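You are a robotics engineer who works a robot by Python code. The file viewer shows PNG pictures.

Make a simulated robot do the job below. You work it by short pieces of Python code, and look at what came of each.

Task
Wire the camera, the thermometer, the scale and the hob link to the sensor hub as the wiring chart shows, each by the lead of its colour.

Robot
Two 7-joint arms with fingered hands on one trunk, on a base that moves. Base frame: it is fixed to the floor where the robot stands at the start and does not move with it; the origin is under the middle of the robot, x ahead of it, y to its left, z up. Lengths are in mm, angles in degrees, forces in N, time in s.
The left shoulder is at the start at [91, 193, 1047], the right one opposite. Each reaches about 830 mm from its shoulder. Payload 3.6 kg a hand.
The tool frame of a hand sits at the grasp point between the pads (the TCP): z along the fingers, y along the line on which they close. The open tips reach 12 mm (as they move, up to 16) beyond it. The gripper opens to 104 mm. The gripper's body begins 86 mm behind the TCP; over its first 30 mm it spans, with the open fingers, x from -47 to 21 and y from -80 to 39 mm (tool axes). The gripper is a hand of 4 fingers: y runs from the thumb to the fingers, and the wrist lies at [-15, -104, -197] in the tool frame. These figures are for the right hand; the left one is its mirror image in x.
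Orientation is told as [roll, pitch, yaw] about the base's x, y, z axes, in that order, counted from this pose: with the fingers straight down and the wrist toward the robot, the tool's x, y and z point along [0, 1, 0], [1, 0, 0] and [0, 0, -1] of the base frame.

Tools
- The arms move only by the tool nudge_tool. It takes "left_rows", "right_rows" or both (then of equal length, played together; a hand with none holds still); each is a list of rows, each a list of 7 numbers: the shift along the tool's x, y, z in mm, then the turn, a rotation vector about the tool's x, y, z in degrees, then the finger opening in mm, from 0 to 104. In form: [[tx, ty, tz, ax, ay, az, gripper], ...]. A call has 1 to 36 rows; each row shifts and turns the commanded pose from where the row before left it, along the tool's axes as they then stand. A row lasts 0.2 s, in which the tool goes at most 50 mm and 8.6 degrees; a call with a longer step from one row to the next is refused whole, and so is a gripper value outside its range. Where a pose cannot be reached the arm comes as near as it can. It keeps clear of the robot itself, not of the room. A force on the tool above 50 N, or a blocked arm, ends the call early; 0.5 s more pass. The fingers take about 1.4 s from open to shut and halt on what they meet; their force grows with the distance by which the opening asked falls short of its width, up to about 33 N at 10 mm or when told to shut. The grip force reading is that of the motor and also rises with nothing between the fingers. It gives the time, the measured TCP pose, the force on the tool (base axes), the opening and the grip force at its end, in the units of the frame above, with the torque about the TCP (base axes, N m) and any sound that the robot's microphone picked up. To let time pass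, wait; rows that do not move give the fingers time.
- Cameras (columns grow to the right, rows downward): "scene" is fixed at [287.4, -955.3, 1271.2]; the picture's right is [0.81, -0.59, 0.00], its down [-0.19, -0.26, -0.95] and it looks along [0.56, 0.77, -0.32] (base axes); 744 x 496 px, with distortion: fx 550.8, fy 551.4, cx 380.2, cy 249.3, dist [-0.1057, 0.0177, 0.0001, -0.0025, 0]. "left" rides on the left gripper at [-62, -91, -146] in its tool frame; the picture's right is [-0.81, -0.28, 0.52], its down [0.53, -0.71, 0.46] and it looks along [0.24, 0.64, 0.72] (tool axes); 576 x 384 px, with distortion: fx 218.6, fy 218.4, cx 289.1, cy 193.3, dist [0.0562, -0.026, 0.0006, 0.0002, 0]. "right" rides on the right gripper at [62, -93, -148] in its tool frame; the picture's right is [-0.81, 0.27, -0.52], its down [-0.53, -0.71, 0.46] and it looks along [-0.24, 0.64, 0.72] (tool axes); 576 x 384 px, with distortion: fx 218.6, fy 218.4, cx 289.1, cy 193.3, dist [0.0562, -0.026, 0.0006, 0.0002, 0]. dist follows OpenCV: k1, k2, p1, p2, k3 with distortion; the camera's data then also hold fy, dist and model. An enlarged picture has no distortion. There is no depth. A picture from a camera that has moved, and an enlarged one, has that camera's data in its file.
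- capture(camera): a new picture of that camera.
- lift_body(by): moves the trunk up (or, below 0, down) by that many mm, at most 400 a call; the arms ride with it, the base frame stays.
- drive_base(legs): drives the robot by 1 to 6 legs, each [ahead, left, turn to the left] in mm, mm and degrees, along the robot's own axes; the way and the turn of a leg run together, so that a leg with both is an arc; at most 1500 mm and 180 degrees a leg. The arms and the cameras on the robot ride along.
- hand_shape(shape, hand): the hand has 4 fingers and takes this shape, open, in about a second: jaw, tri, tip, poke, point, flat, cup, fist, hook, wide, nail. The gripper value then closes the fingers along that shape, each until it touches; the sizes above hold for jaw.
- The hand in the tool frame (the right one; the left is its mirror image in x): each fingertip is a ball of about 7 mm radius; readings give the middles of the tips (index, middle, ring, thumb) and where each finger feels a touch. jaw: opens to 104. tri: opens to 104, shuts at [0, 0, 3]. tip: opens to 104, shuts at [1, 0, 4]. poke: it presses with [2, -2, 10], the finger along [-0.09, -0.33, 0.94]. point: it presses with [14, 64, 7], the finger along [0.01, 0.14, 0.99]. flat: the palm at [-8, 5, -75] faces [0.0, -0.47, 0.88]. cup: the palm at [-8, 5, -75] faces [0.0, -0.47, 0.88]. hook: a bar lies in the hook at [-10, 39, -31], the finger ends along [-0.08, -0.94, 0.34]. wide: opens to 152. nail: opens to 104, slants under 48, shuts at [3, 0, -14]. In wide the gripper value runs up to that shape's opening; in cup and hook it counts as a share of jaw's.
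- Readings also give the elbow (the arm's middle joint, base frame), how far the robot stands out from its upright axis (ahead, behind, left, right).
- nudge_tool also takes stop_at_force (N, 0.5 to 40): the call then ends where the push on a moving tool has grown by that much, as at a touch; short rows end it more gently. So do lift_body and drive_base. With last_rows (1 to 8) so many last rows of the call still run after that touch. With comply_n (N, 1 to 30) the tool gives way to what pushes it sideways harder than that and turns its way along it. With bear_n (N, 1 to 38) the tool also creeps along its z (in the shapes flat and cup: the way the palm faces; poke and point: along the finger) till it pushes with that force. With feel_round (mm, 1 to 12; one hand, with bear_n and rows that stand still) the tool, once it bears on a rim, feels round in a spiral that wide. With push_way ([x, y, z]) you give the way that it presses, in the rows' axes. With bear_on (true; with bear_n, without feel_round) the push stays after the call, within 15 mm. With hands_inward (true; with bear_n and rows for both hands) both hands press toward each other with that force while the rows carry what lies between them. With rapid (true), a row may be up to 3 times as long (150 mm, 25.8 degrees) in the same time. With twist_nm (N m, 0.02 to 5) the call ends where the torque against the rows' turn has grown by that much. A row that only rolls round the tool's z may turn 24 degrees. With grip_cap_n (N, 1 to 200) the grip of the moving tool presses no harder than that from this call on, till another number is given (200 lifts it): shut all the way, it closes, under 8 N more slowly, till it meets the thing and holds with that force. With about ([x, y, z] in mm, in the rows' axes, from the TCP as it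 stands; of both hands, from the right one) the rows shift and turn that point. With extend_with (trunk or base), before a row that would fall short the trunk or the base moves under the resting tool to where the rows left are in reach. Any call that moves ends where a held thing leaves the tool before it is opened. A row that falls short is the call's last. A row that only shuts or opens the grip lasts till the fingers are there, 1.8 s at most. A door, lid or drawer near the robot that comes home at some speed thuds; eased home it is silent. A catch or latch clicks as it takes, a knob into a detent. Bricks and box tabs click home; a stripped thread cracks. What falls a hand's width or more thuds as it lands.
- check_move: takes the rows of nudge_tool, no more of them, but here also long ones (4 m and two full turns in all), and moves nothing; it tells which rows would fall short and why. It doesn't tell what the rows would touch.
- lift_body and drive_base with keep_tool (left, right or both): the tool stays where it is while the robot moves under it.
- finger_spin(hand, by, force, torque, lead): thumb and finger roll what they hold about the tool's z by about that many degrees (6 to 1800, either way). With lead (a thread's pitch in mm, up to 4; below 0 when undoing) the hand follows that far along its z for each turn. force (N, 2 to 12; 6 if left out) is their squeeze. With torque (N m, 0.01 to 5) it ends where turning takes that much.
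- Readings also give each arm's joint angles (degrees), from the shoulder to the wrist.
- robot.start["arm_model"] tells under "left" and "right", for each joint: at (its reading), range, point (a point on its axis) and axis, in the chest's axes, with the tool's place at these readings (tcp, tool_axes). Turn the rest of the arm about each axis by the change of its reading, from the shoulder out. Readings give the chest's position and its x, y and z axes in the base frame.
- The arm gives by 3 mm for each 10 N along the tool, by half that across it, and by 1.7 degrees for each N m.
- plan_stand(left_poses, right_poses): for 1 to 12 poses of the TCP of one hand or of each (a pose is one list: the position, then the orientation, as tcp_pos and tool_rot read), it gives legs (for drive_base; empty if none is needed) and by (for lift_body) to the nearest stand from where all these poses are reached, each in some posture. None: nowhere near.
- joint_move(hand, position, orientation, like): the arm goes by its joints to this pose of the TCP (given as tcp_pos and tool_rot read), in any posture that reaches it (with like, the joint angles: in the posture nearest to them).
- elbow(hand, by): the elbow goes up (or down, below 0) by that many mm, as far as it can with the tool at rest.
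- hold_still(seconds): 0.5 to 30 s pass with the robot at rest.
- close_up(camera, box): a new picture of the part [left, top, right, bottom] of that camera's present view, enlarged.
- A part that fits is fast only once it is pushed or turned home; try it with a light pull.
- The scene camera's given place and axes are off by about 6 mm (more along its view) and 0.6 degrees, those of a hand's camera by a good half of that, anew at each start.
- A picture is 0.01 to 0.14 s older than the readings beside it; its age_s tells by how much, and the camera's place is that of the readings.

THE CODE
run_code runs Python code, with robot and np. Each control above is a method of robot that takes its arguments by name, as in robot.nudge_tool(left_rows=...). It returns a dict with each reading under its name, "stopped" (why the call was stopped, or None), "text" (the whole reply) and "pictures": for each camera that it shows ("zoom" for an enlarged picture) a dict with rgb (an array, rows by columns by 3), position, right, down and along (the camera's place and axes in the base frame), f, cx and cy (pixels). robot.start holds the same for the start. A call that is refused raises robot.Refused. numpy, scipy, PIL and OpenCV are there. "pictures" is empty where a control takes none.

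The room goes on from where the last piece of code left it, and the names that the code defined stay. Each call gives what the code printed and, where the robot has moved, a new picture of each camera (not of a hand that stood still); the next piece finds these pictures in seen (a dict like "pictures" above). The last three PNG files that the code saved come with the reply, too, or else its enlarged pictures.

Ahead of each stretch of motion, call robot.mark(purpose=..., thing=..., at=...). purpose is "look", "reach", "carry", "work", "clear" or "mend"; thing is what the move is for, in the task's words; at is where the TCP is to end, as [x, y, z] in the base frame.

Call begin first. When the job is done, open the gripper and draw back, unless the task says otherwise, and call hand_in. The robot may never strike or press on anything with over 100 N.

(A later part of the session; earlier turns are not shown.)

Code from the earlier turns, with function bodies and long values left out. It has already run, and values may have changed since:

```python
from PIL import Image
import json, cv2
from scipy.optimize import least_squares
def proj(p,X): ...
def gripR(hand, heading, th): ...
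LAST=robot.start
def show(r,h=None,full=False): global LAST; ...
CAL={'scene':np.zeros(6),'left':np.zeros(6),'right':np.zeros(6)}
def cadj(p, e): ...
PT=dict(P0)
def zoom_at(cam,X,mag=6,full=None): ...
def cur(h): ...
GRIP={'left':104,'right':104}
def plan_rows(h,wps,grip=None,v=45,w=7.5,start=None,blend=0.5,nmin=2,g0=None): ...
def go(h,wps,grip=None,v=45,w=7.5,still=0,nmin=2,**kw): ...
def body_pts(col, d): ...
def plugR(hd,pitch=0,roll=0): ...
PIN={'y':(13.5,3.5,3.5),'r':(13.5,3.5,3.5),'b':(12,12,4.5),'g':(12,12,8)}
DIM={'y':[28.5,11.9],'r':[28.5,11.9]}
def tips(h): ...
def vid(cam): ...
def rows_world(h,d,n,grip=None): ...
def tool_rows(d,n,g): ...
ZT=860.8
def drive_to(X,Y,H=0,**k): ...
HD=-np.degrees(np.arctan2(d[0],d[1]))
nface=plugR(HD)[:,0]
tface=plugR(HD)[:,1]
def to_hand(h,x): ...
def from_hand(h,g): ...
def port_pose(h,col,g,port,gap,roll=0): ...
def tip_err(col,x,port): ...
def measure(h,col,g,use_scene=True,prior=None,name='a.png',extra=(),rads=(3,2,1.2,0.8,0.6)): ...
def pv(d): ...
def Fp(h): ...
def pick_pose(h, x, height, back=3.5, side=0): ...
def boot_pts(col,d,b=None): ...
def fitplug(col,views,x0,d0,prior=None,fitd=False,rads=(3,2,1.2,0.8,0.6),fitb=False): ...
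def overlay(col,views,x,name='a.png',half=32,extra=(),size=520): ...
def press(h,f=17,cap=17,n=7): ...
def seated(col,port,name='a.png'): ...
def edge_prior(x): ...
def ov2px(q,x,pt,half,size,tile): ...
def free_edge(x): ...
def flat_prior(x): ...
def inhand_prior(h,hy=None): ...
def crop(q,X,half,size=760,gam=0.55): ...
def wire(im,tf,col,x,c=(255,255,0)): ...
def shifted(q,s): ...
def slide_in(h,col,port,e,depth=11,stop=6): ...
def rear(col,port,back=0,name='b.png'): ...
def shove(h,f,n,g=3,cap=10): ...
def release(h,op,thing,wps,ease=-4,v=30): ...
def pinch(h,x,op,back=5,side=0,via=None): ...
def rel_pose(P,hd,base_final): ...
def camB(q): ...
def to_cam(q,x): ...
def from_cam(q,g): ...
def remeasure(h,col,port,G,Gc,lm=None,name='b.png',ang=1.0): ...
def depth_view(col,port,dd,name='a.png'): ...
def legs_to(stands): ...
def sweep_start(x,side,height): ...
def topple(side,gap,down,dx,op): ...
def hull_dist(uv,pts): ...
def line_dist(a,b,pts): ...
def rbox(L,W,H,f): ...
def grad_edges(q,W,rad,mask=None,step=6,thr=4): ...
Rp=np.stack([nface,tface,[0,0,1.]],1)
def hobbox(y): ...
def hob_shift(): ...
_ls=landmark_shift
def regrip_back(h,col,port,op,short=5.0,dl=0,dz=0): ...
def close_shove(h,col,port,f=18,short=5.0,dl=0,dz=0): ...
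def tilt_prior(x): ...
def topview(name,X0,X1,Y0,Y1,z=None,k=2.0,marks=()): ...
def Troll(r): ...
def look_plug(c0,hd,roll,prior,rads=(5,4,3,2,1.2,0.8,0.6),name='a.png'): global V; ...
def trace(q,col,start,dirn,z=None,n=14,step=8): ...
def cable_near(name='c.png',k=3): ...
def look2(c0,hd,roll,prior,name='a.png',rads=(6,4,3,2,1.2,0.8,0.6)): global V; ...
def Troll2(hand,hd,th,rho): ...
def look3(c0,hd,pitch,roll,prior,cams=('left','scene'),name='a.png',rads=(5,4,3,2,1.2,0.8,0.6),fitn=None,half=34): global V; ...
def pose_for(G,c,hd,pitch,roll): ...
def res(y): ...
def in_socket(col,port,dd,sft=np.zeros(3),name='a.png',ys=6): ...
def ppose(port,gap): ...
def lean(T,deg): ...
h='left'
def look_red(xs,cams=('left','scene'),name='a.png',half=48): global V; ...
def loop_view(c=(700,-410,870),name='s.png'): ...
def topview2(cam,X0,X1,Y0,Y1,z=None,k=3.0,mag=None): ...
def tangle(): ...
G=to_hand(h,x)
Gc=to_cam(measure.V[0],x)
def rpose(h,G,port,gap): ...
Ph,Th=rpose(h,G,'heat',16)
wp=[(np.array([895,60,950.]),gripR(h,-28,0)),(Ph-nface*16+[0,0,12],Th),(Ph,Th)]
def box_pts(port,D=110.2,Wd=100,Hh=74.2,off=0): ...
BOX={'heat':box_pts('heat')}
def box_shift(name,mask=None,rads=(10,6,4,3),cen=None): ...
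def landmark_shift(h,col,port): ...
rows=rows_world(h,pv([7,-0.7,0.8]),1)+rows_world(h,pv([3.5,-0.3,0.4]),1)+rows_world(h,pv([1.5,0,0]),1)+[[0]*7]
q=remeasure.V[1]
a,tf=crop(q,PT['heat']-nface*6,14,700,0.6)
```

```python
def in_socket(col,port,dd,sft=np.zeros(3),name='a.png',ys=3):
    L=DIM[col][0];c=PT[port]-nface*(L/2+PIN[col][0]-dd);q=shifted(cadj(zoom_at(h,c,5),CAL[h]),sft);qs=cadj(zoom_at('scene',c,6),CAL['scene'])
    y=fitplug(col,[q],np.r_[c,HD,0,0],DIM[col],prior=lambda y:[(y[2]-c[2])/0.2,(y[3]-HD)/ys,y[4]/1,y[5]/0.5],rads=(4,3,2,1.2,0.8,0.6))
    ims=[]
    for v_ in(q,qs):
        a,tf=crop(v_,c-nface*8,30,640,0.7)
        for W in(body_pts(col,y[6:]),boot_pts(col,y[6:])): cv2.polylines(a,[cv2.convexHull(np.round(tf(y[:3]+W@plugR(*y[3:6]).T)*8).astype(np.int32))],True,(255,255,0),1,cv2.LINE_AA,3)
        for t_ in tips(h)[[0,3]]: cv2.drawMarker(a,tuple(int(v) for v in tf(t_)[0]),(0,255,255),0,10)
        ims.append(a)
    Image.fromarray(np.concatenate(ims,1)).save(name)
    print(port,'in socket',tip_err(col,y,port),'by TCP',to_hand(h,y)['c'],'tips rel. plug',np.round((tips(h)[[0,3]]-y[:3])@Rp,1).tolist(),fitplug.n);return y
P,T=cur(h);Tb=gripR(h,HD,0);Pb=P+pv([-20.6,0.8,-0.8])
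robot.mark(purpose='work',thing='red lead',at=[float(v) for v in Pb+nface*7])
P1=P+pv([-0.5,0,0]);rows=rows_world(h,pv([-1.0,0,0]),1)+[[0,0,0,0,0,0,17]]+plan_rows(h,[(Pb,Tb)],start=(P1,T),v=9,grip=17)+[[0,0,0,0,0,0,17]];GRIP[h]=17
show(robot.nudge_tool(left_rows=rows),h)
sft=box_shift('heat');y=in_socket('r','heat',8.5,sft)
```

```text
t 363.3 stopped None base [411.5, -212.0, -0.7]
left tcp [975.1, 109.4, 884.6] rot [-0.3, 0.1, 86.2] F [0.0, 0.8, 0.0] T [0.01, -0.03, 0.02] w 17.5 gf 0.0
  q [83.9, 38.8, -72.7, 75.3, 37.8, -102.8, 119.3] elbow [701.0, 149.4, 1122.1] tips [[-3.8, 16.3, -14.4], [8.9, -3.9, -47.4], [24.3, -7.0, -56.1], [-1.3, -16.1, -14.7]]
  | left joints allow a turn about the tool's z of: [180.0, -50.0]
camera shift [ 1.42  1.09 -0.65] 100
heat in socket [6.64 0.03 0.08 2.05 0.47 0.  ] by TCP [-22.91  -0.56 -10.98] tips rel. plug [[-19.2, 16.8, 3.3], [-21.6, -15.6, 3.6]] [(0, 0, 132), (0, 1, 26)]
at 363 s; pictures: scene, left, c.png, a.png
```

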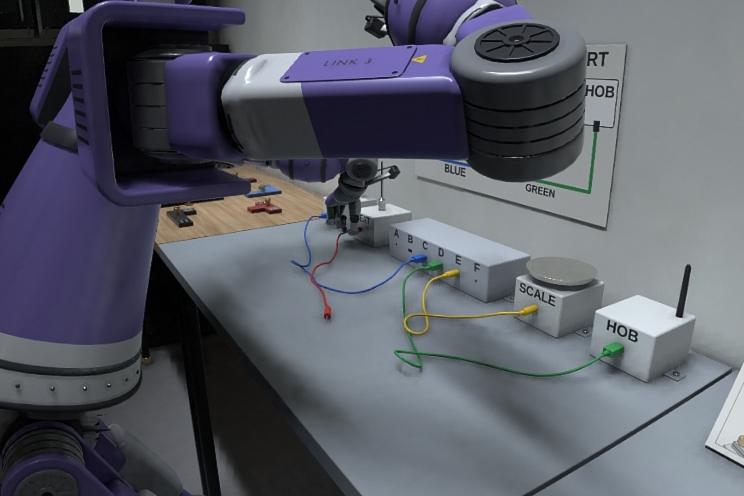

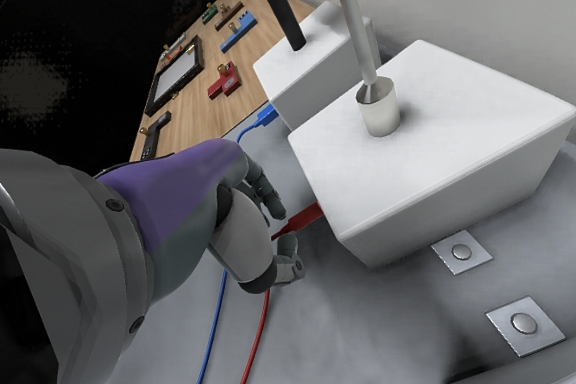

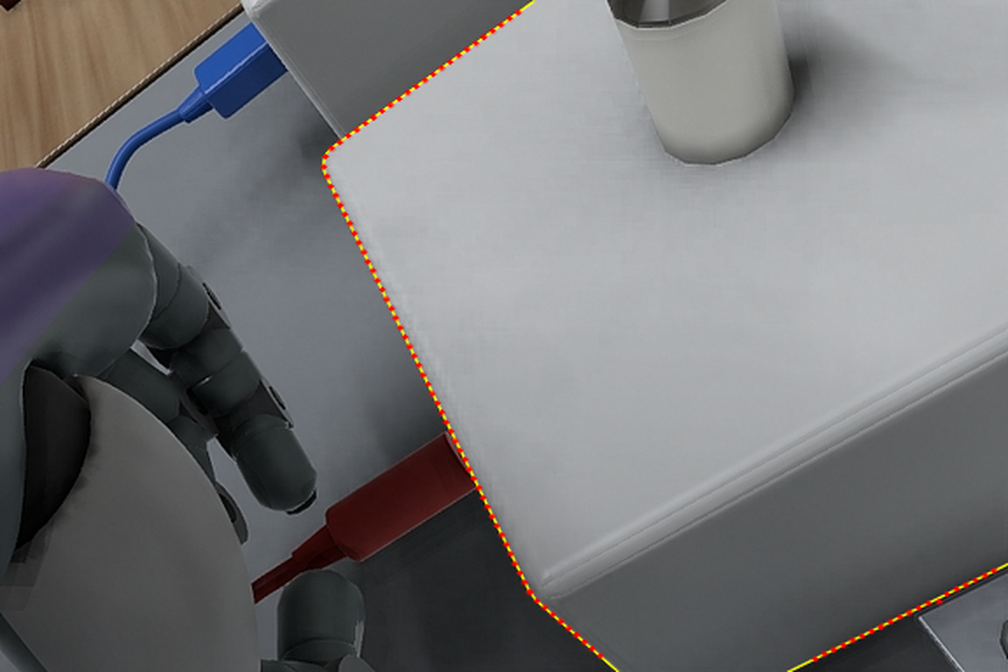

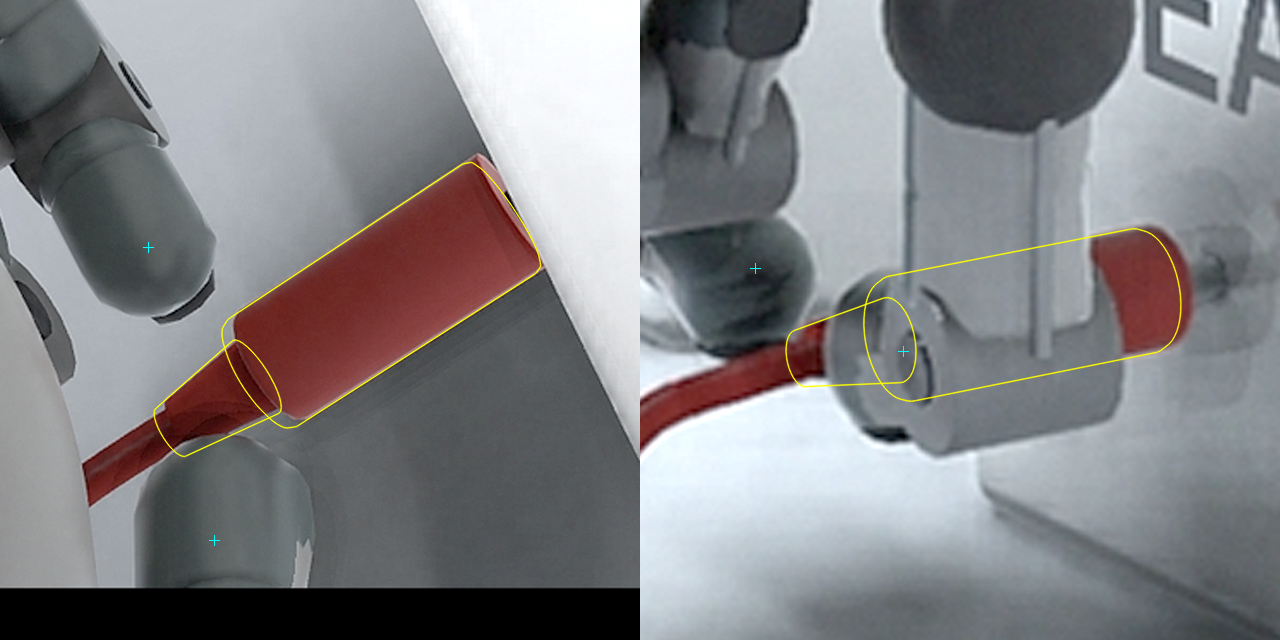

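```python
import inspect
print(cur('left'))
```

```text
(array([975.1, 109.4, 884.6]), array([[-1.  ,  0.07,  0.01],
       [ 0.07,  1.  , -0.  ],
       [-0.01, -0.  , -1.  ]]))
at 363 s; pictures: none, as the robot has not moved
```

```python
h='left'
P,T=cur(h)
robot.mark(purpose='work',thing='red lead',at=[float(v) for v in P+pv([7,0.7,-1.5])])
rows=rows_world(h,pv([-0.5,0.7,-1.5]),1)+[[0,0,0,0,0,0,3]]
GRIP[h]=3
r=show(robot.nudge_tool(left_rows=rows,grip_cap_n=10),h)
print([k for k in r.keys()])
print(r['text'])
```

```text
t 364.7 stopped None base [411.5, -212.0, -0.7]
left tcp [973.9, 109.8, 882.0] rot [-0.2, 0.1, 86.2] F [-2.2, 0.4, 0.1] T [0.03, -0.01, 0.01] w 3.9 gf 8.0
  q [83.7, 38.9, -72.7, 75.3, 37.8, -102.7, 119.4] elbow [702.0, 149.2, 1118.2] tips [[-3.9, 7.0, -14.4], [9.2, -4.3, -51.5], [25.1, -6.3, -58.6], [-3.4, -10.7, -15.7]]
  | left_touch: [[-4.7, 2.3, -13.5], -, -, [-3.3, -4.1, -15.0]]
  | left joints allow a turn about the tool's z of: [180.0, -50.0]
['stopped', 'text', 'time', 'left_tcp_pos', 'left_tool_rot', 'left_wrist_force', 'left_wrist_torque', 'left_width', 'left_grip_force', 'left_shape', 'left_fingertips', 'left_touch', 'left_joint angles', 'left_elbow', 'right_tcp_pos', 'right_tool_rot', 'right_wrist_force', 'right_wrist_torque', 'right_width', 'right_grip_force', 'right_shape', 'right_fingertips', 'right_joint angles', 'right_elbow', "left joints allow a turn about the tool's z of", 'trunk travel left (down, up)', 'robot x, y, heading', 'stands out', 'chest position', 'chest axes', 'pictures']
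time: 364.7
left_tcp_pos: [973.9, 109.8, 882.0]
left_tool_rot: [-0.2, 0.1, 86.2]
left_wrist_force: [-2.2, 0.4, 0.1]
left_wrist_torque: [0.03, -0.01, 0.01]
left_width: 3.9
left_grip_force: 8.0
left_shape: nail
left_fingertips: [[-3.9, 7.0, -14.4], [9.2, -4.3, -51.5], [25.1, -6.3, -58.6], [-3.4, -10.7, -15.7]]
left_touch: [[-4.7, 2.3, -13.5], -, -, [-3.3, -4.1, -15.0]]
left_joint angles: [83.7, 38.9, -72.7, 75.3, 37.8, -102.7, 119.4]
left_elbow: [702.0, 149.2, 1118.2]
right_tcp_pos: [885.4, -409.3, 1200.5]
right_tool_rot: [0.2, -20.1, 0.3]
right_wrist_force: [-0.1, 0.6, -0.3]
right_wrist_torque: [-0.01, -0.01, -0.02]
right_width: 16.9
right_grip_force: 0.0
right_shape: nail
right_fingertips: [[3.4, 16.3, -14.2], [-7.6, -4.3, -47.3], [-24.8, -7.1, -55.3], [2.9, -16.4, -14.4]]
right_joint angles: [109.8, 63.2, -60.9, 135.3, 56.0, -88.0, 65.3]
right_elbow: [618.1, -677.4, 1245.4]
left joints allow a turn about the tool's z of: [180.0, -50.0]
trunk travel left (down, up): [-463.0, 73.0]
robot x, y, heading: [411.5, -212.0, -0.7]
stands out: [631.0, 260.0, 440.0, 528.0]
chest position: [443.7, -215.1, 1242.8]
chest axes: [[0.9302, -0.0127, -0.3667], [0.0136, 0.9999, 0.0], [0.3667, -0.005, 0.9303]]
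at 365 s; pictures: scene, left
```

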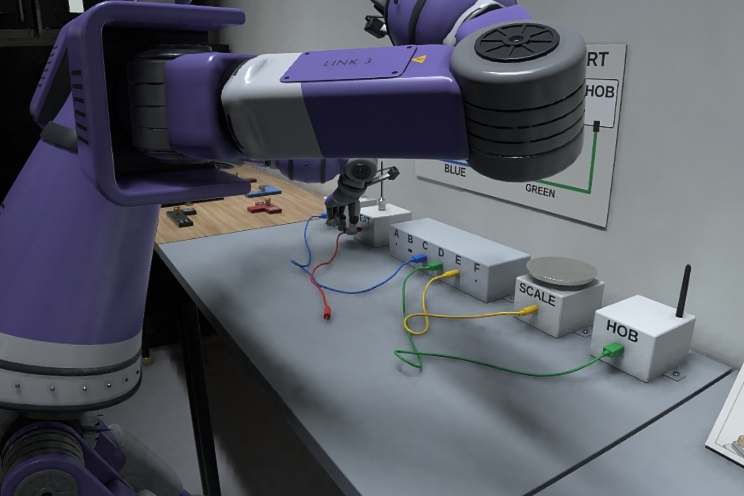

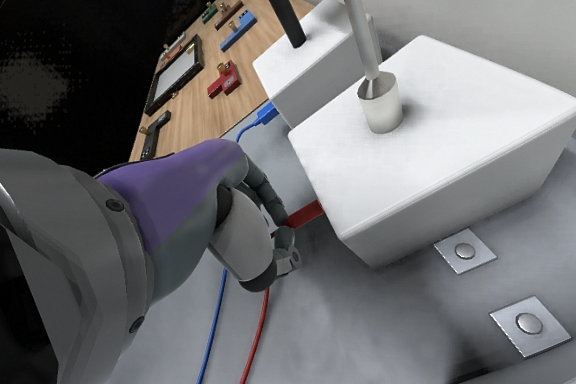

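```python
P,T=cur(h);P0=P.copy()
r=show(robot.nudge_tool(left_rows=[[0,0,0,0,0,0,3]]*9,bear_n=18,push_way=[float(v) for v in T.T@nface],grip_cap_n=10),h)
print('went',(cur(h)[0]-P0)@nface,'F',Fp(h))
sft=box_shift('heat'); y=in_socket('r','heat',14,sft)
```

```text
t 367.0 stopped None base [411.5, -212.0, -0.7]
left tcp [989.1, 109.4, 883.0] rot [-0.1, 0.1, 86.2] F [-4.9, -0.2, 0.6] T [0.02, -0.05, -0.01] w 3.7 gf 3.3
  q [84.9, 36.1, -72.6, 69.6, 37.2, -101.0, 117.0] elbow [714.4, 137.1, 1122.7] tips [[-4.2, 9.3, -12.3], [9.2, -4.3, -51.5], [25.3, -6.1, -59.1], [-1.1, -13.3, -14.3]]
  | left_mean force: [-5.79, 0.44, 0.82]
  | left_touch: [[-4.0, 4.1, -11.8], -, -, [-1.0, -8.1, -13.1]]
  | right_mean force: [-0.06, -0.12, 0.25]
  | left joints allow a turn about the tool's z of: [170.0, -40.0]
went 15.191723873314707 F [-5.81  0.04  0.82]
camera shift [ 1.3   0.27 -0.14] 98
heat in socket [12.51 -0.21 -0.    0.54  0.1   0.  ] by TCP [-14.75  -1.   -12.77] tips rel. plug [[-10.6, 10.3, -0.5], [-13.6, -12.3, 1.5]] [(0, 0, 62), (0, 1, 25)]
at 367 s; pictures: scene, left, c.png, a.png
```

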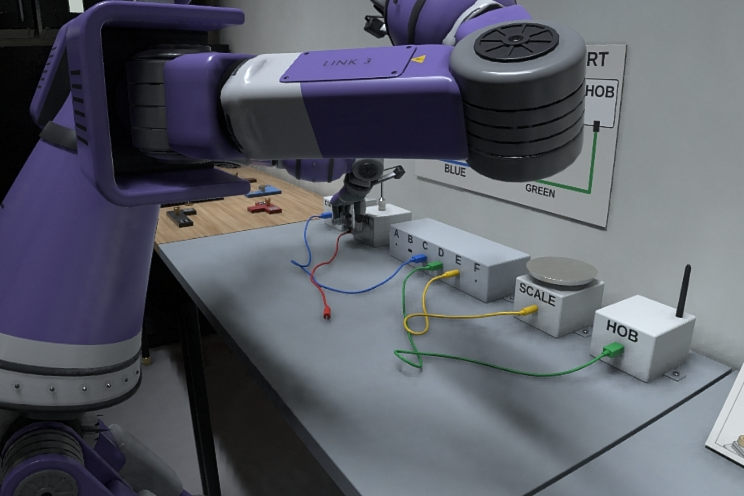

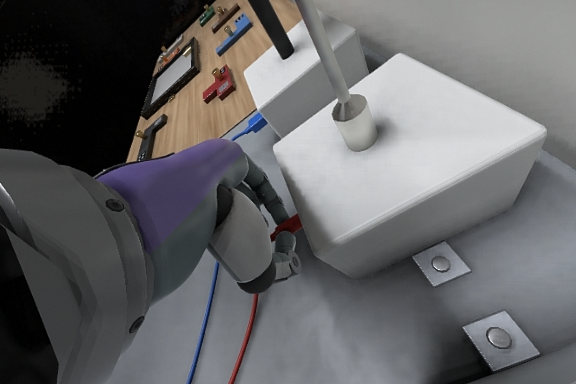

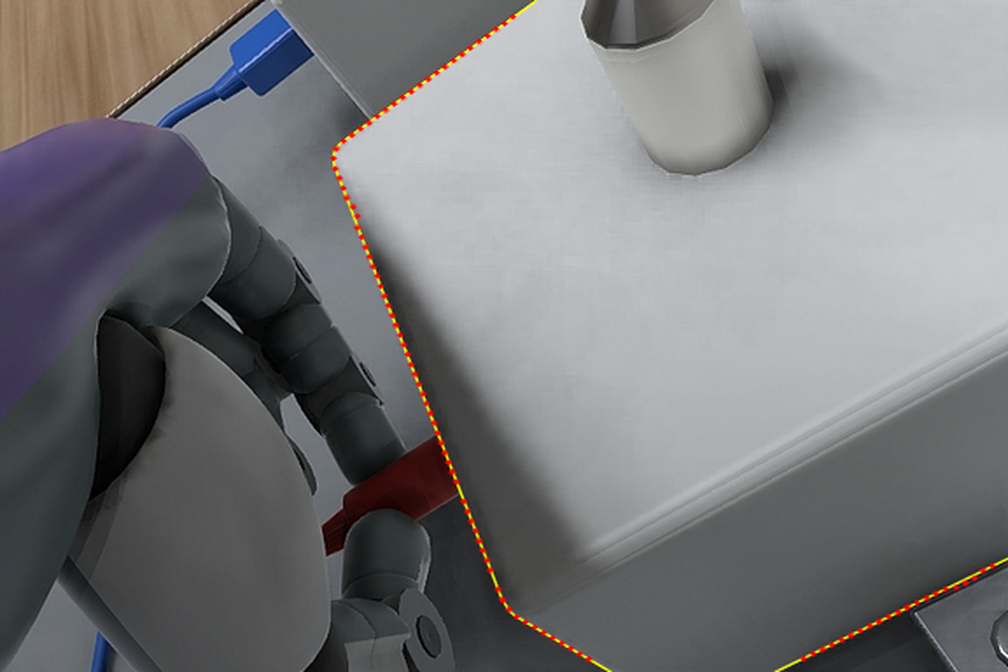

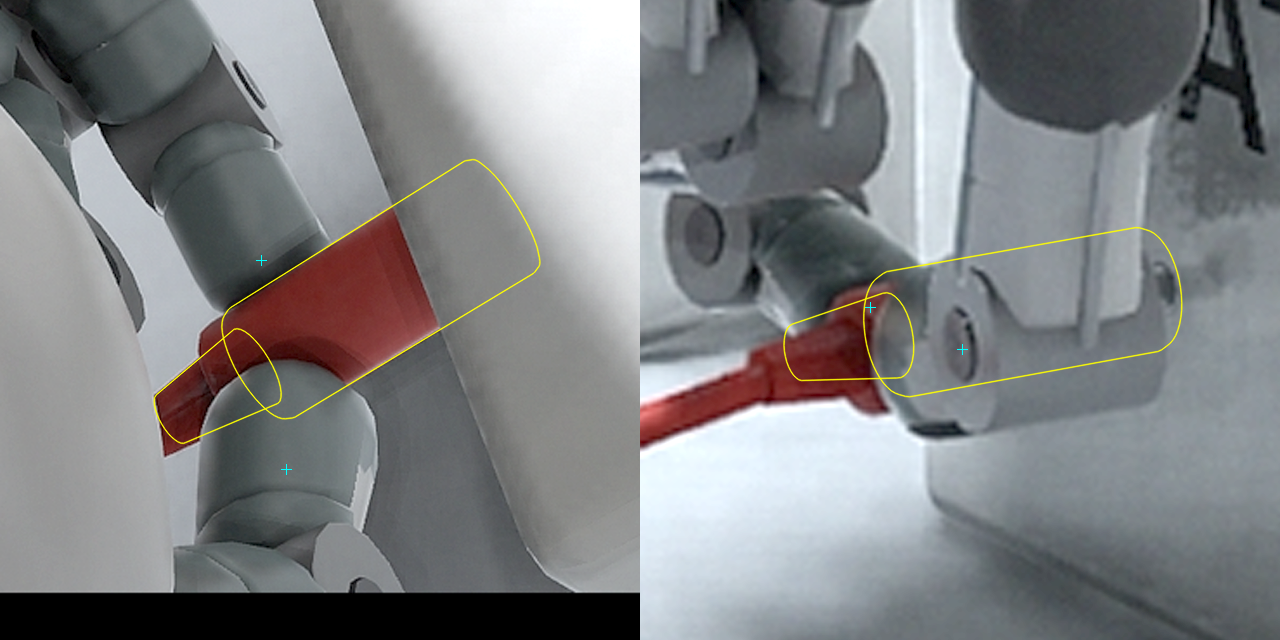

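```python
ims=[]
L=DIM['r'][0];c=PT['heat']-nface*(L/2+14-9)
q=shifted(cadj(zoom_at(h,c,5),CAL[h]),sft);qs=cadj(zoom_at('scene',c,6),CAL['scene'])
y=np.r_[c,HD,0,0,DIM['r']]
for v_ in(q,qs):
    a,tf=crop(v_,c-nface*8,30,700,0.7)
    for W in(body_pts('r',y[6:]),boot_pts('r',y[6:])): cv2.polylines(a,[cv2.convexHull(np.round(tf(y[:3]+W@plugR(*y[3:6]).T)*8).astype(np.int32))],True,(255,255,0),1,cv2.LINE_AA,3)
    for t_ in tips(h)[[0,3]]: cv2.drawMarker(a,tuple(int(v) for v in tf(t_)[0]),(0,255,255),0,10)
    ims.append(a)
Image.fromarray(np.concatenate(ims,1)).save('a.png')
print(np.round((tips(h)[[0,3]]-c)@Rp,1))
```

```text
[[ -7.1   9.8  -0.6]
 [-10.1 -12.8   1.5]]
at 367 s; pictures: a.png
```

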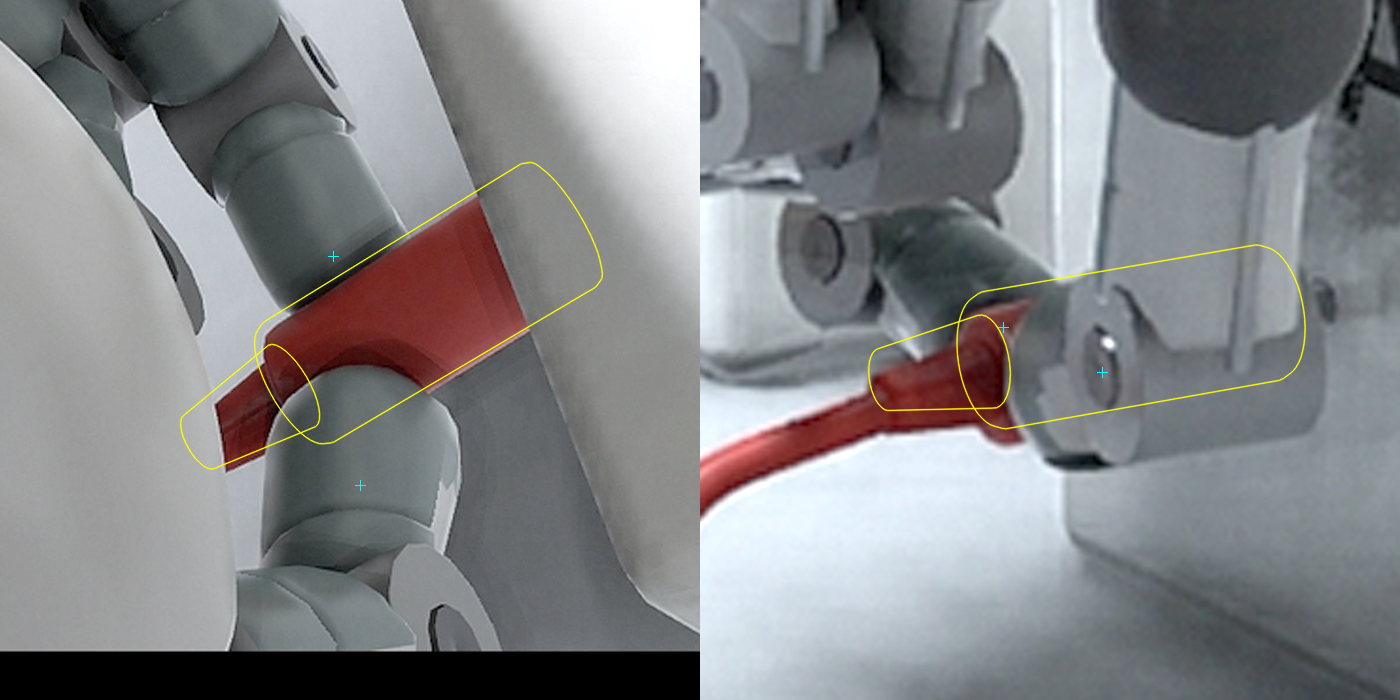

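```python
robot.mark(purpose='work',thing='red lead',at=[float(v) for v in cur(h)[0]+nface*5])
ok=press(h,f=18,cap=20,n=7);GRIP[h]=0;print(ok)
sft=box_shift('heat'); y=in_socket('r','heat',14,sft)
```

```text
t 369.1 stopped None base [411.5, -212.0, -0.7]
left tcp [992.3, 110.7, 882.9] rot [-0.1, 0.1, 86.4] F [-17.0, -0.4, 2.3] T [-0.03, -0.26, 0.08] w 3.4 gf 19.8
  q [85.2, 35.1, -72.6, 67.4, 36.9, -100.5, 116.3] elbow [713.7, 130.2, 1122.6] tips [[-4.1, 8.2, -12.4], [8.3, -2.1, -58.8], [25.2, -4.0, -65.1], [0.7, -11.2, -15.3]]
  | left_mean force: [-16.59, 0.47, 1.78]
  | left_touch: [[-3.7, 5.4, -13.1], -, -, [0.9, -7.6, -13.0]]
  | right_mean force: [0.11, -0.05, -0.14]
  | left joints allow a turn about the tool's z of: [160.0, -30.0]
went 3.103497124883745 F [-16.58  -0.67   1.78]
False
camera shift [0.6  0.87 0.39] 96
heat in socket [10.1   0.23 -0.03 -0.98  0.03  0.  ] by TCP [ -9.24  -1.34 -12.89] tips rel. plug [[-5.2, 9.5, -0.5], [-9.9, -9.9, 2.4]] [(0, 0, 61), (0, 1, 10)]
at 369 s; pictures: scene, left, c.png, a.png
```

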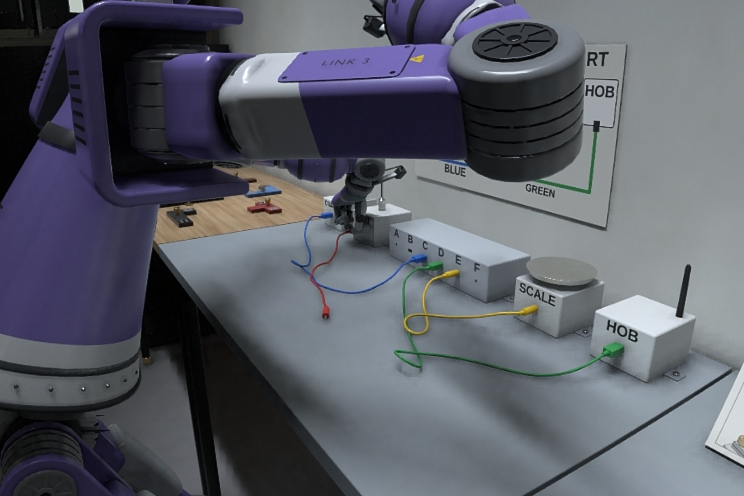

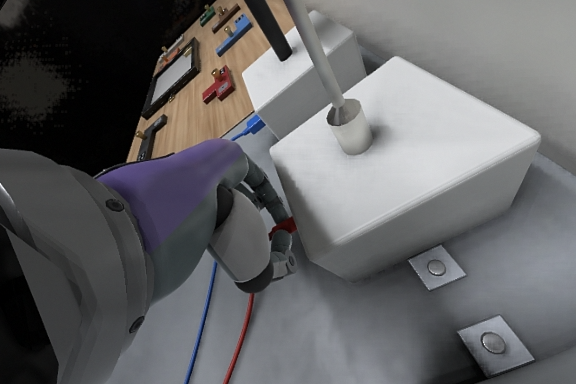

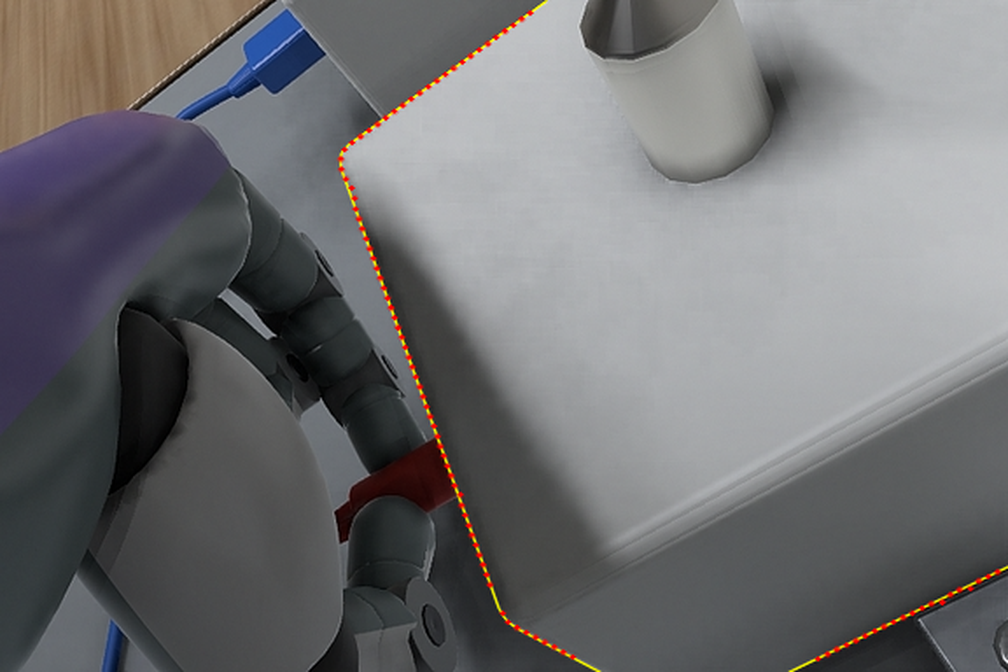

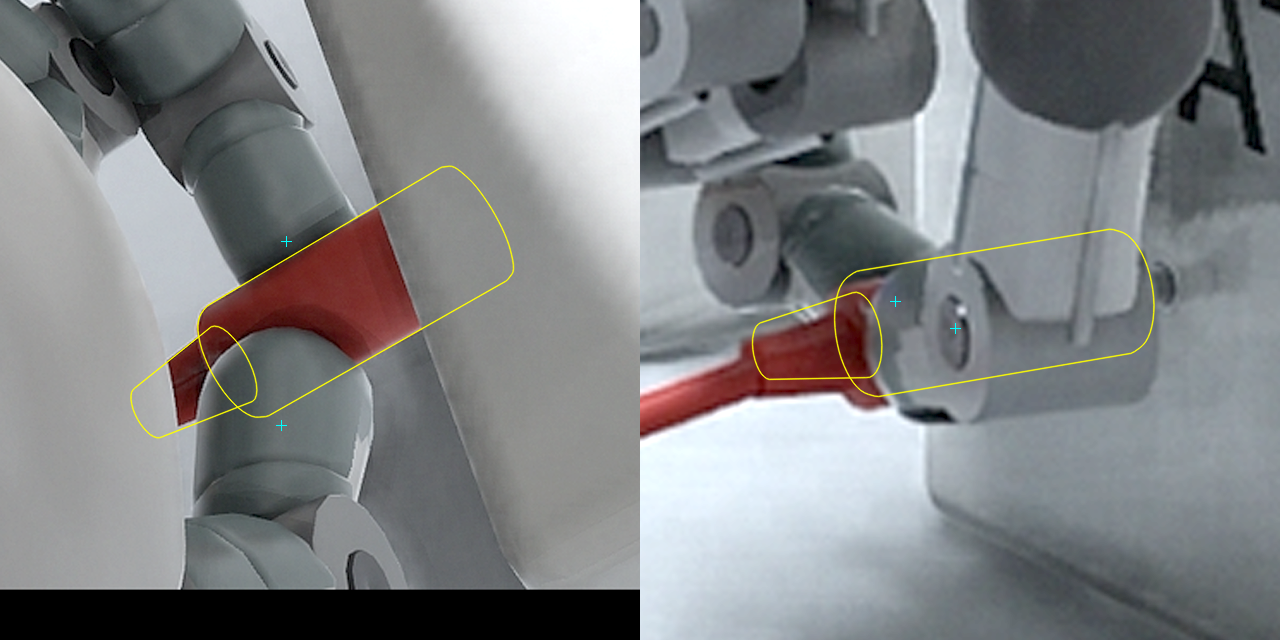

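```python
ok=press(h,f=23,cap=25,n=7);print(ok)
sft=box_shift('heat'); y=in_socket('r','heat',14 if ok else 11,sft)
```

```text
t 370.7 stopped None base [411.5, -212.0, -0.7]
left tcp [995.9, 110.8, 883.5] rot [-0.1, 0.1, 86.7] F [-21.6, 0.2, 3.3] T [-0.01, -0.33, 0.08] w 2.7 gf 24.6
  q [85.4, 34.5, -72.5, 66.2, 36.7, -100.2, 116.0] elbow [717.5, 127.5, 1121.4] tips [[-3.6, 7.4, -12.4], [8.3, -2.1, -58.8], [25.2, -4.0, -65.1], [3.2, -10.9, -14.5]]
  | left_mean force: [-19.89, 0.67, 2.49]
  | left_touch: [[-2.9, 5.2, -13.2], -, -, [2.2, -6.5, -12.7]]
  | right_mean force: [0.02, 0.01, 0.03]
  | left joints allow a turn about the tool's z of: [160.0, -30.0]
went 3.5847085350431795 F [-19.89  -0.69   2.49]
False
camera shift [ 2.45  1.68 -1.55] 97
heat in socket [ 7.79  0.57 -0.06 -0.96 -0.08  0.  ] by TCP [ -3.34  -1.35 -12.32] tips rel. plug [[0.2, 8.7, 0.1], [-6.4, -9.6, 2.2]] [(0, 0, 57)]
at 371 s; pictures: scene, c.png, a.png
```

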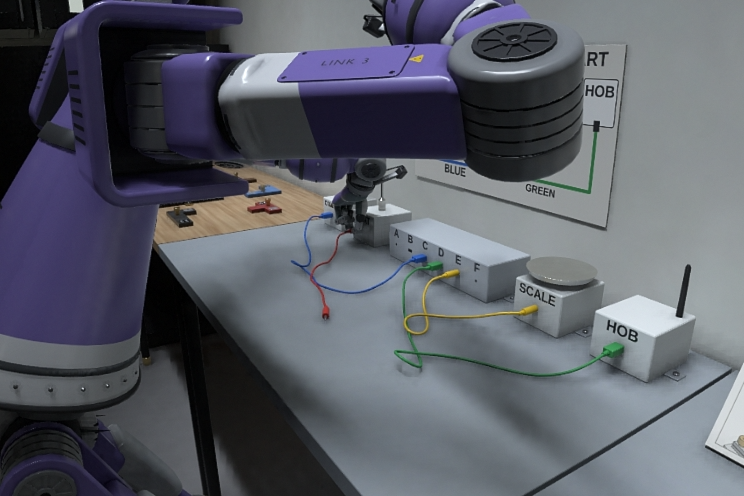

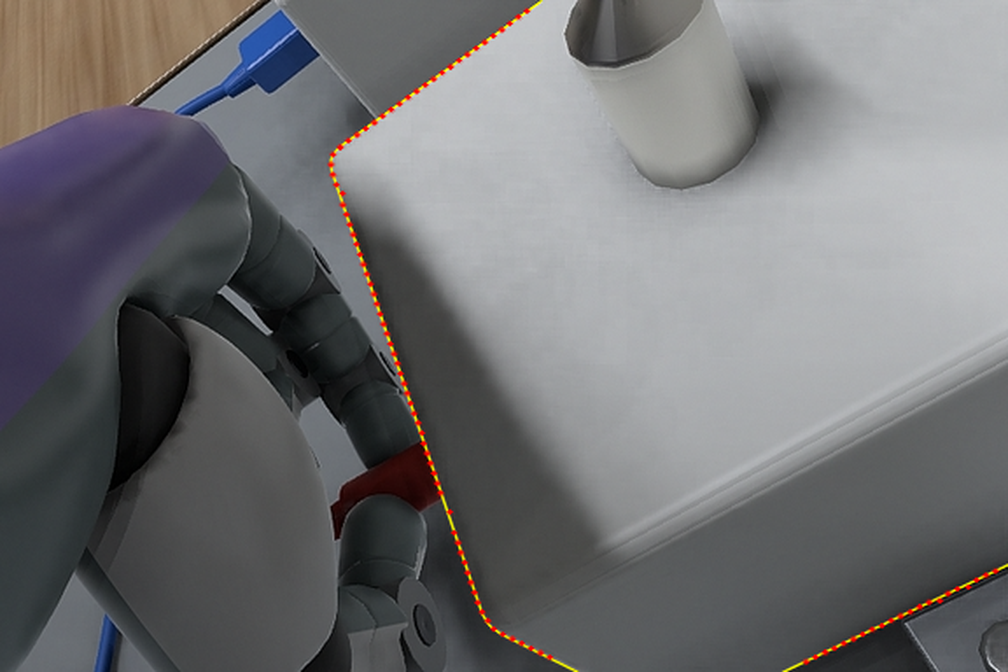

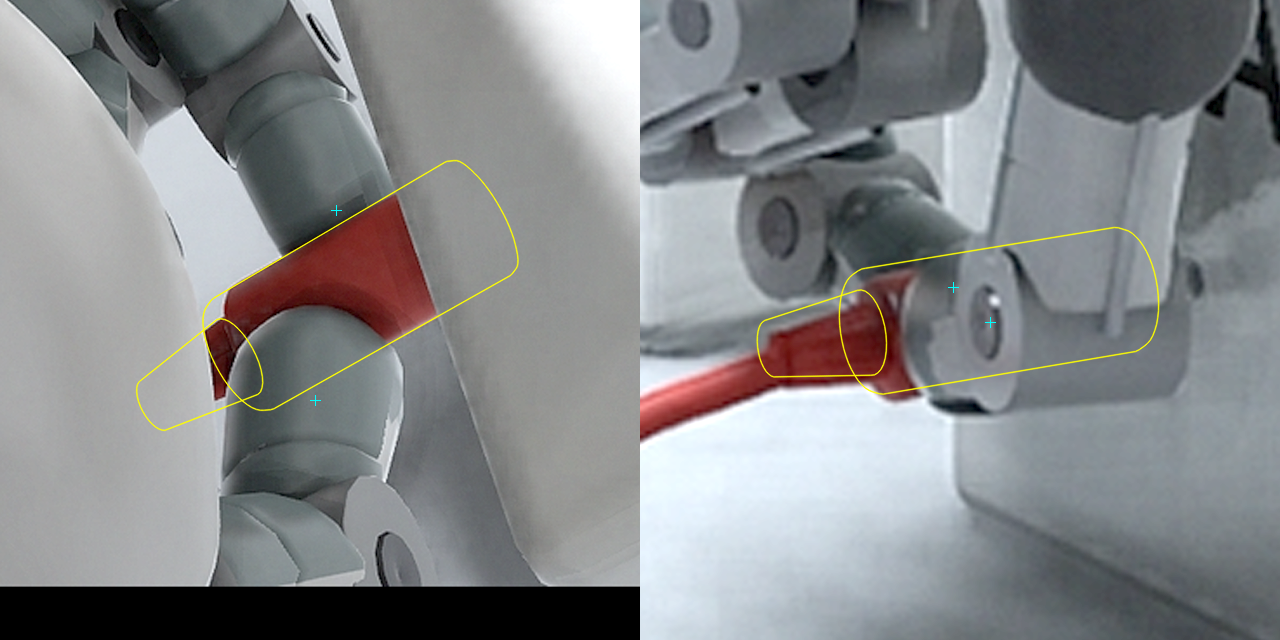

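```python
def pin_moment(h,port,F=None):
    P,T=cur(h);F=np.array(LAST[h+'_wrist_force']);M=np.array(LAST[h+'_wrist_torque'])*1000
    Q=PT[port]+nface*5
    m=M+np.cross(P-Q,F);print('F(n,t,z)',np.round(F@Rp,1),'moment about pin',np.round(m@Rp,0));return m@Rp
pin_moment(h,'heat')
P,T=cur(h);P0=P.copy();way=[float(v) for v in T.T@nface]
rows=rows_world(h,pv([0,-2.4,0.3]),5,grip=0)+[[0,0,0,0,0,0,0]]*2
r=show(robot.nudge_tool(left_rows=rows,bear_n=20,push_way=way,grip_cap_n=25),h)
print('went',(cur(h)[0]-P0)@Rp);pin_moment(h,'heat')
sft=box_shift('heat'); y=in_socket('r','heat',14 if 'heard' in r['text'] else 11,sft)
```

```text
F(n,t,z) [-21.6  -1.3   3.3] moment about pin [  5.  31. 167.]
t 372.3 stopped None base [411.5, -212.0, -0.7]
left tcp [996.3, 109.8, 883.1] rot [-0.1, 0.1, 86.7] F [-19.2, 3.5, 1.9] T [-0.05, -0.21, 0.15] w 2.6 gf 24.3
  q [85.4, 34.3, -72.5, 66.2, 36.7, -100.4, 116.1] elbow [714.6, 125.1, 1125.1] tips [[-3.6, 7.4, -12.4], [8.3, -2.1, -58.8], [25.2, -4.0, -65.1], [3.3, -10.6, -15.8]]
  | left_mean force: [-18.82, 3.62, 2.35]
  | left_touch: [[-3.2, 5.1, -12.7], -, -, [3.6, -6.3, -12.5]]
  | right_mean force: [0.12, -0.08, 0.04]
  | left joints allow a turn about the tool's z of: [160.0, -30.0]
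went [ 0.47 -0.97 -0.4 ]
F(n,t,z) [-19.4   2.2   1.9] moment about pin [ -5.  88. 115.]
camera shift [2.32 0.34 0.02] 96
heat in socket [ 7.93  0.53 -0.05 -0.74 -0.06  0.  ] by TCP [ -3.02  -0.52 -12.72] tips rel. plug [[0.5, 7.9, -0.3], [-6.2, -10.1, 3.1]] [(0, 0, 56)]
at 372 s; pictures: scene, c.png, a.png
```

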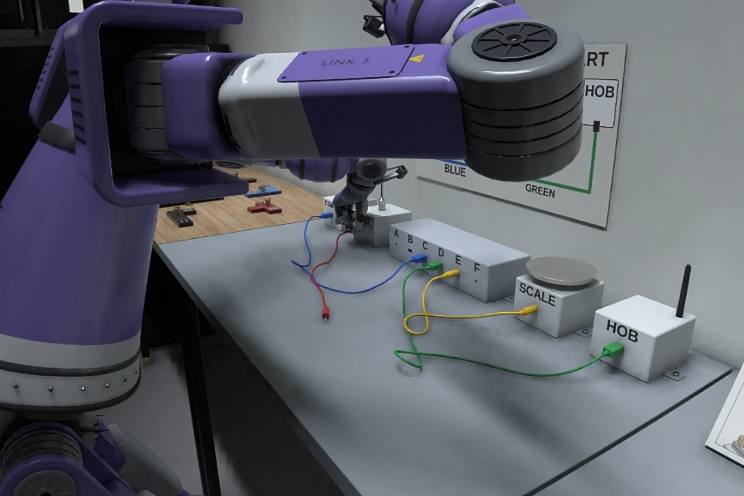

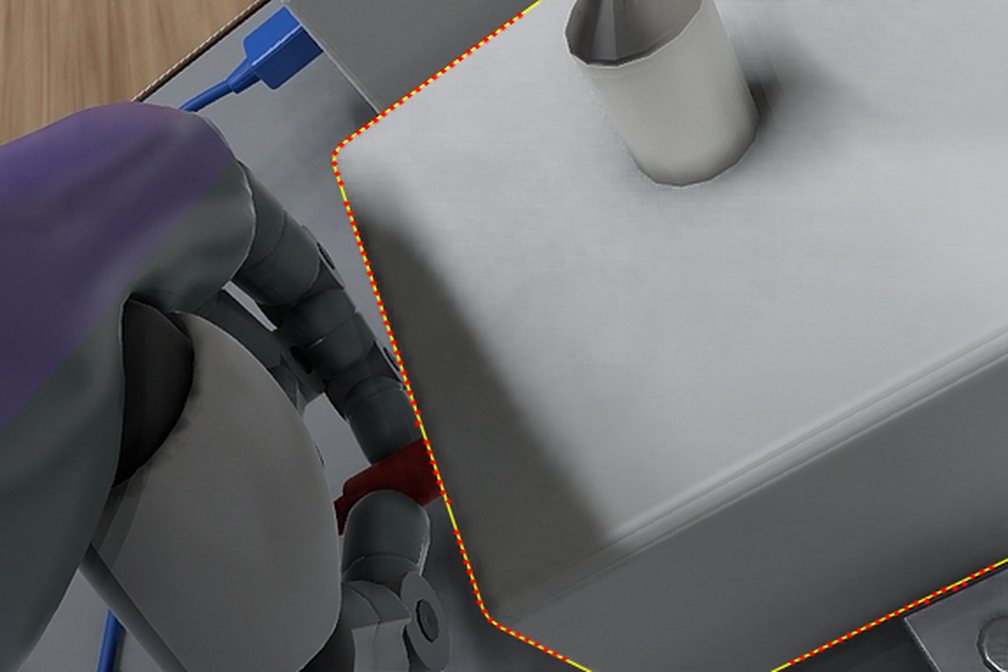

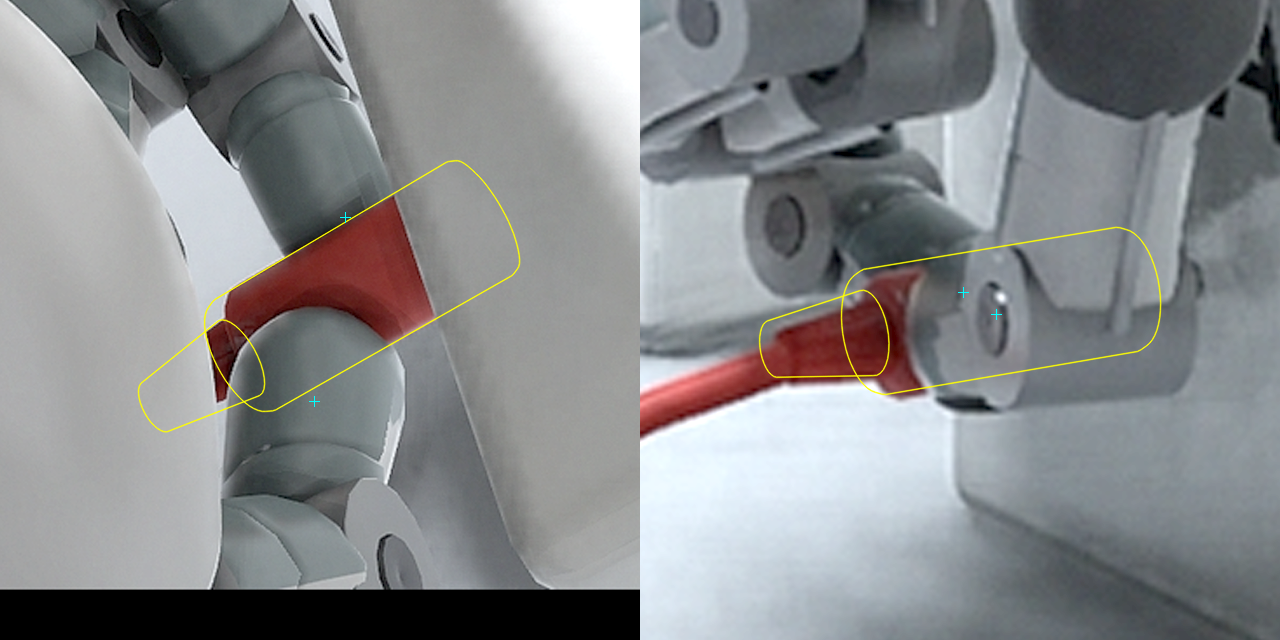

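```python
q=robot.capture(camera='right')['pictures']['right']
print(q['position'],q['along'],proj(q,PT['heat'][None]))
Image.fromarray(q['rgb']).save('a.png')
try:
    qr=cadj(zoom_at('right',PT['heat']-nface*12,6),CAL['right'])
    a,tf=crop(qr,PT['heat']-nface*12,40,700,0.8);Image.fromarray(a).save('b.png')
except Exception as e: print(e)
```

```text
[ 743.8 -346.3 1308.7] [ 0.86 -0.24 -0.46] [-63.83 130.73]
code69:6: RuntimeWarning: invalid value encountered in divide
  im=(255*np.clip(im/np.percentile(im,99),0,1)**gam).astype(np.uint8)
code69:6: RuntimeWarning: invalid value encountered in cast
  im=(255*np.clip(im/np.percentile(im,99),0,1)**gam).astype(np.uint8)
at 372 s; pictures: a.png, b.png
```

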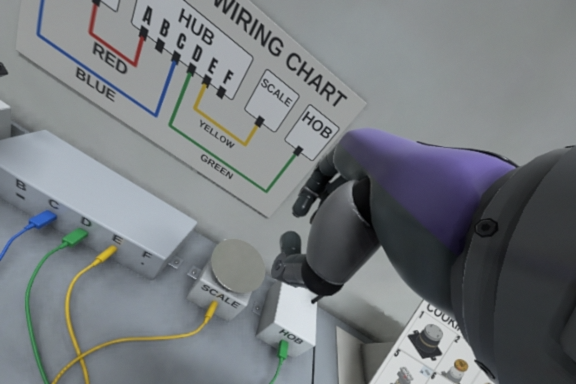

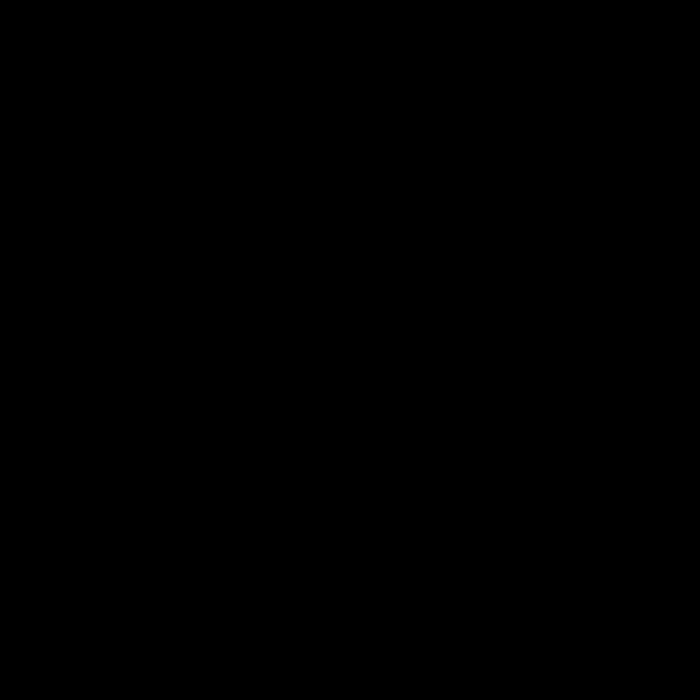

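```python
print(DIM)
T0=gripR(h,HD,0);mid_t=np.array([-3.6,-1.8,-15.0])
Pm=np.array([973.9,109.8,882.0])+T0@mid_t+pv([1.5,0,0])   # where the tips' middle is to be
Tb=gripR(h,HD+8,0);Pb=Pm-Tb@mid_t
print(Pb,(Pm-PT['heat'])@Rp)
robot.mark(purpose='mend',thing='red lead',at=[float(v) for v in Pb])
P,T=cur(h)
rows=rows_world(h,pv([-5,0.8,0]),1,grip=0)+[[0,0,0,0,0,0,16]];GRIP[h]=16
r=show(robot.nudge_tool(left_rows=rows),h)
r=go(h,[(Pb,Tb)],v=9,still=1)
sft=box_shift('heat'); y=in_socket('r','heat',9.5,sft)
```

```text
{'y': [28.5, 11.9], 'r': [28.5, 11.9], 'b': [27.4, 16.7, 12.0], 'g': [27.3, 16.7, 11.7]}
[975.15 109.19 882.  ] [-40.57  -1.97   1.15]
t 374.0 stopped None base [411.5, -212.0, -0.7]
left tcp [999.4, 107.0, 884.5] rot [-0.2, 0.3, 86.2] F [-0.6, -0.8, 0.7] T [0.01, -0.01, -0.02] w 17.6 gf 0.0
  q [85.4, 34.4, -72.3, 66.8, 36.6, -100.4, 115.9] elbow [717.6, 126.8, 1121.4] tips [[-3.6, 15.5, -13.6], [7.9, -4.4, -49.0], [24.9, -6.8, -55.7], [-2.1, -16.5, -14.9]]
  | left joints allow a turn about the tool's z of: [160.0, -40.0]
t 375.3 stopped None base [411.5, -212.0, -0.7]
left tcp [973.9, 109.2, 879.4] rot [0.0, -0.2, 93.9] F [-0.3, -0.3, 0.0] T [0.01, 0.01, 0.0] w 16.9 gf 0.1
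  q [83.3, 35.6, -70.3, 69.9, 37.4, -106.2, 123.2] elbow [709.0, 132.3, 1116.2] tips [[-3.6, 15.5, -13.6], [7.6, -5.0, -47.2], [24.9, -6.8, -55.7], [-2.1, -16.5, -14.9]]
  | left joints allow a turn about the tool's z of: [190.0, -40.0]
camera shift [ 1.4   0.18 -1.19] 83
heat in socket [10.12 -0.2   0.26  0.86  0.72  0.  ] by TCP [-27.27  -3.54 -16.37] tips rel. plug [[-26.0, 15.6, -2.7], [-23.2, -16.3, -1.5]] [(0, 0, 98), (0, 1, 36)]
at 375 s; pictures: scene, left, c.png, a.png
```

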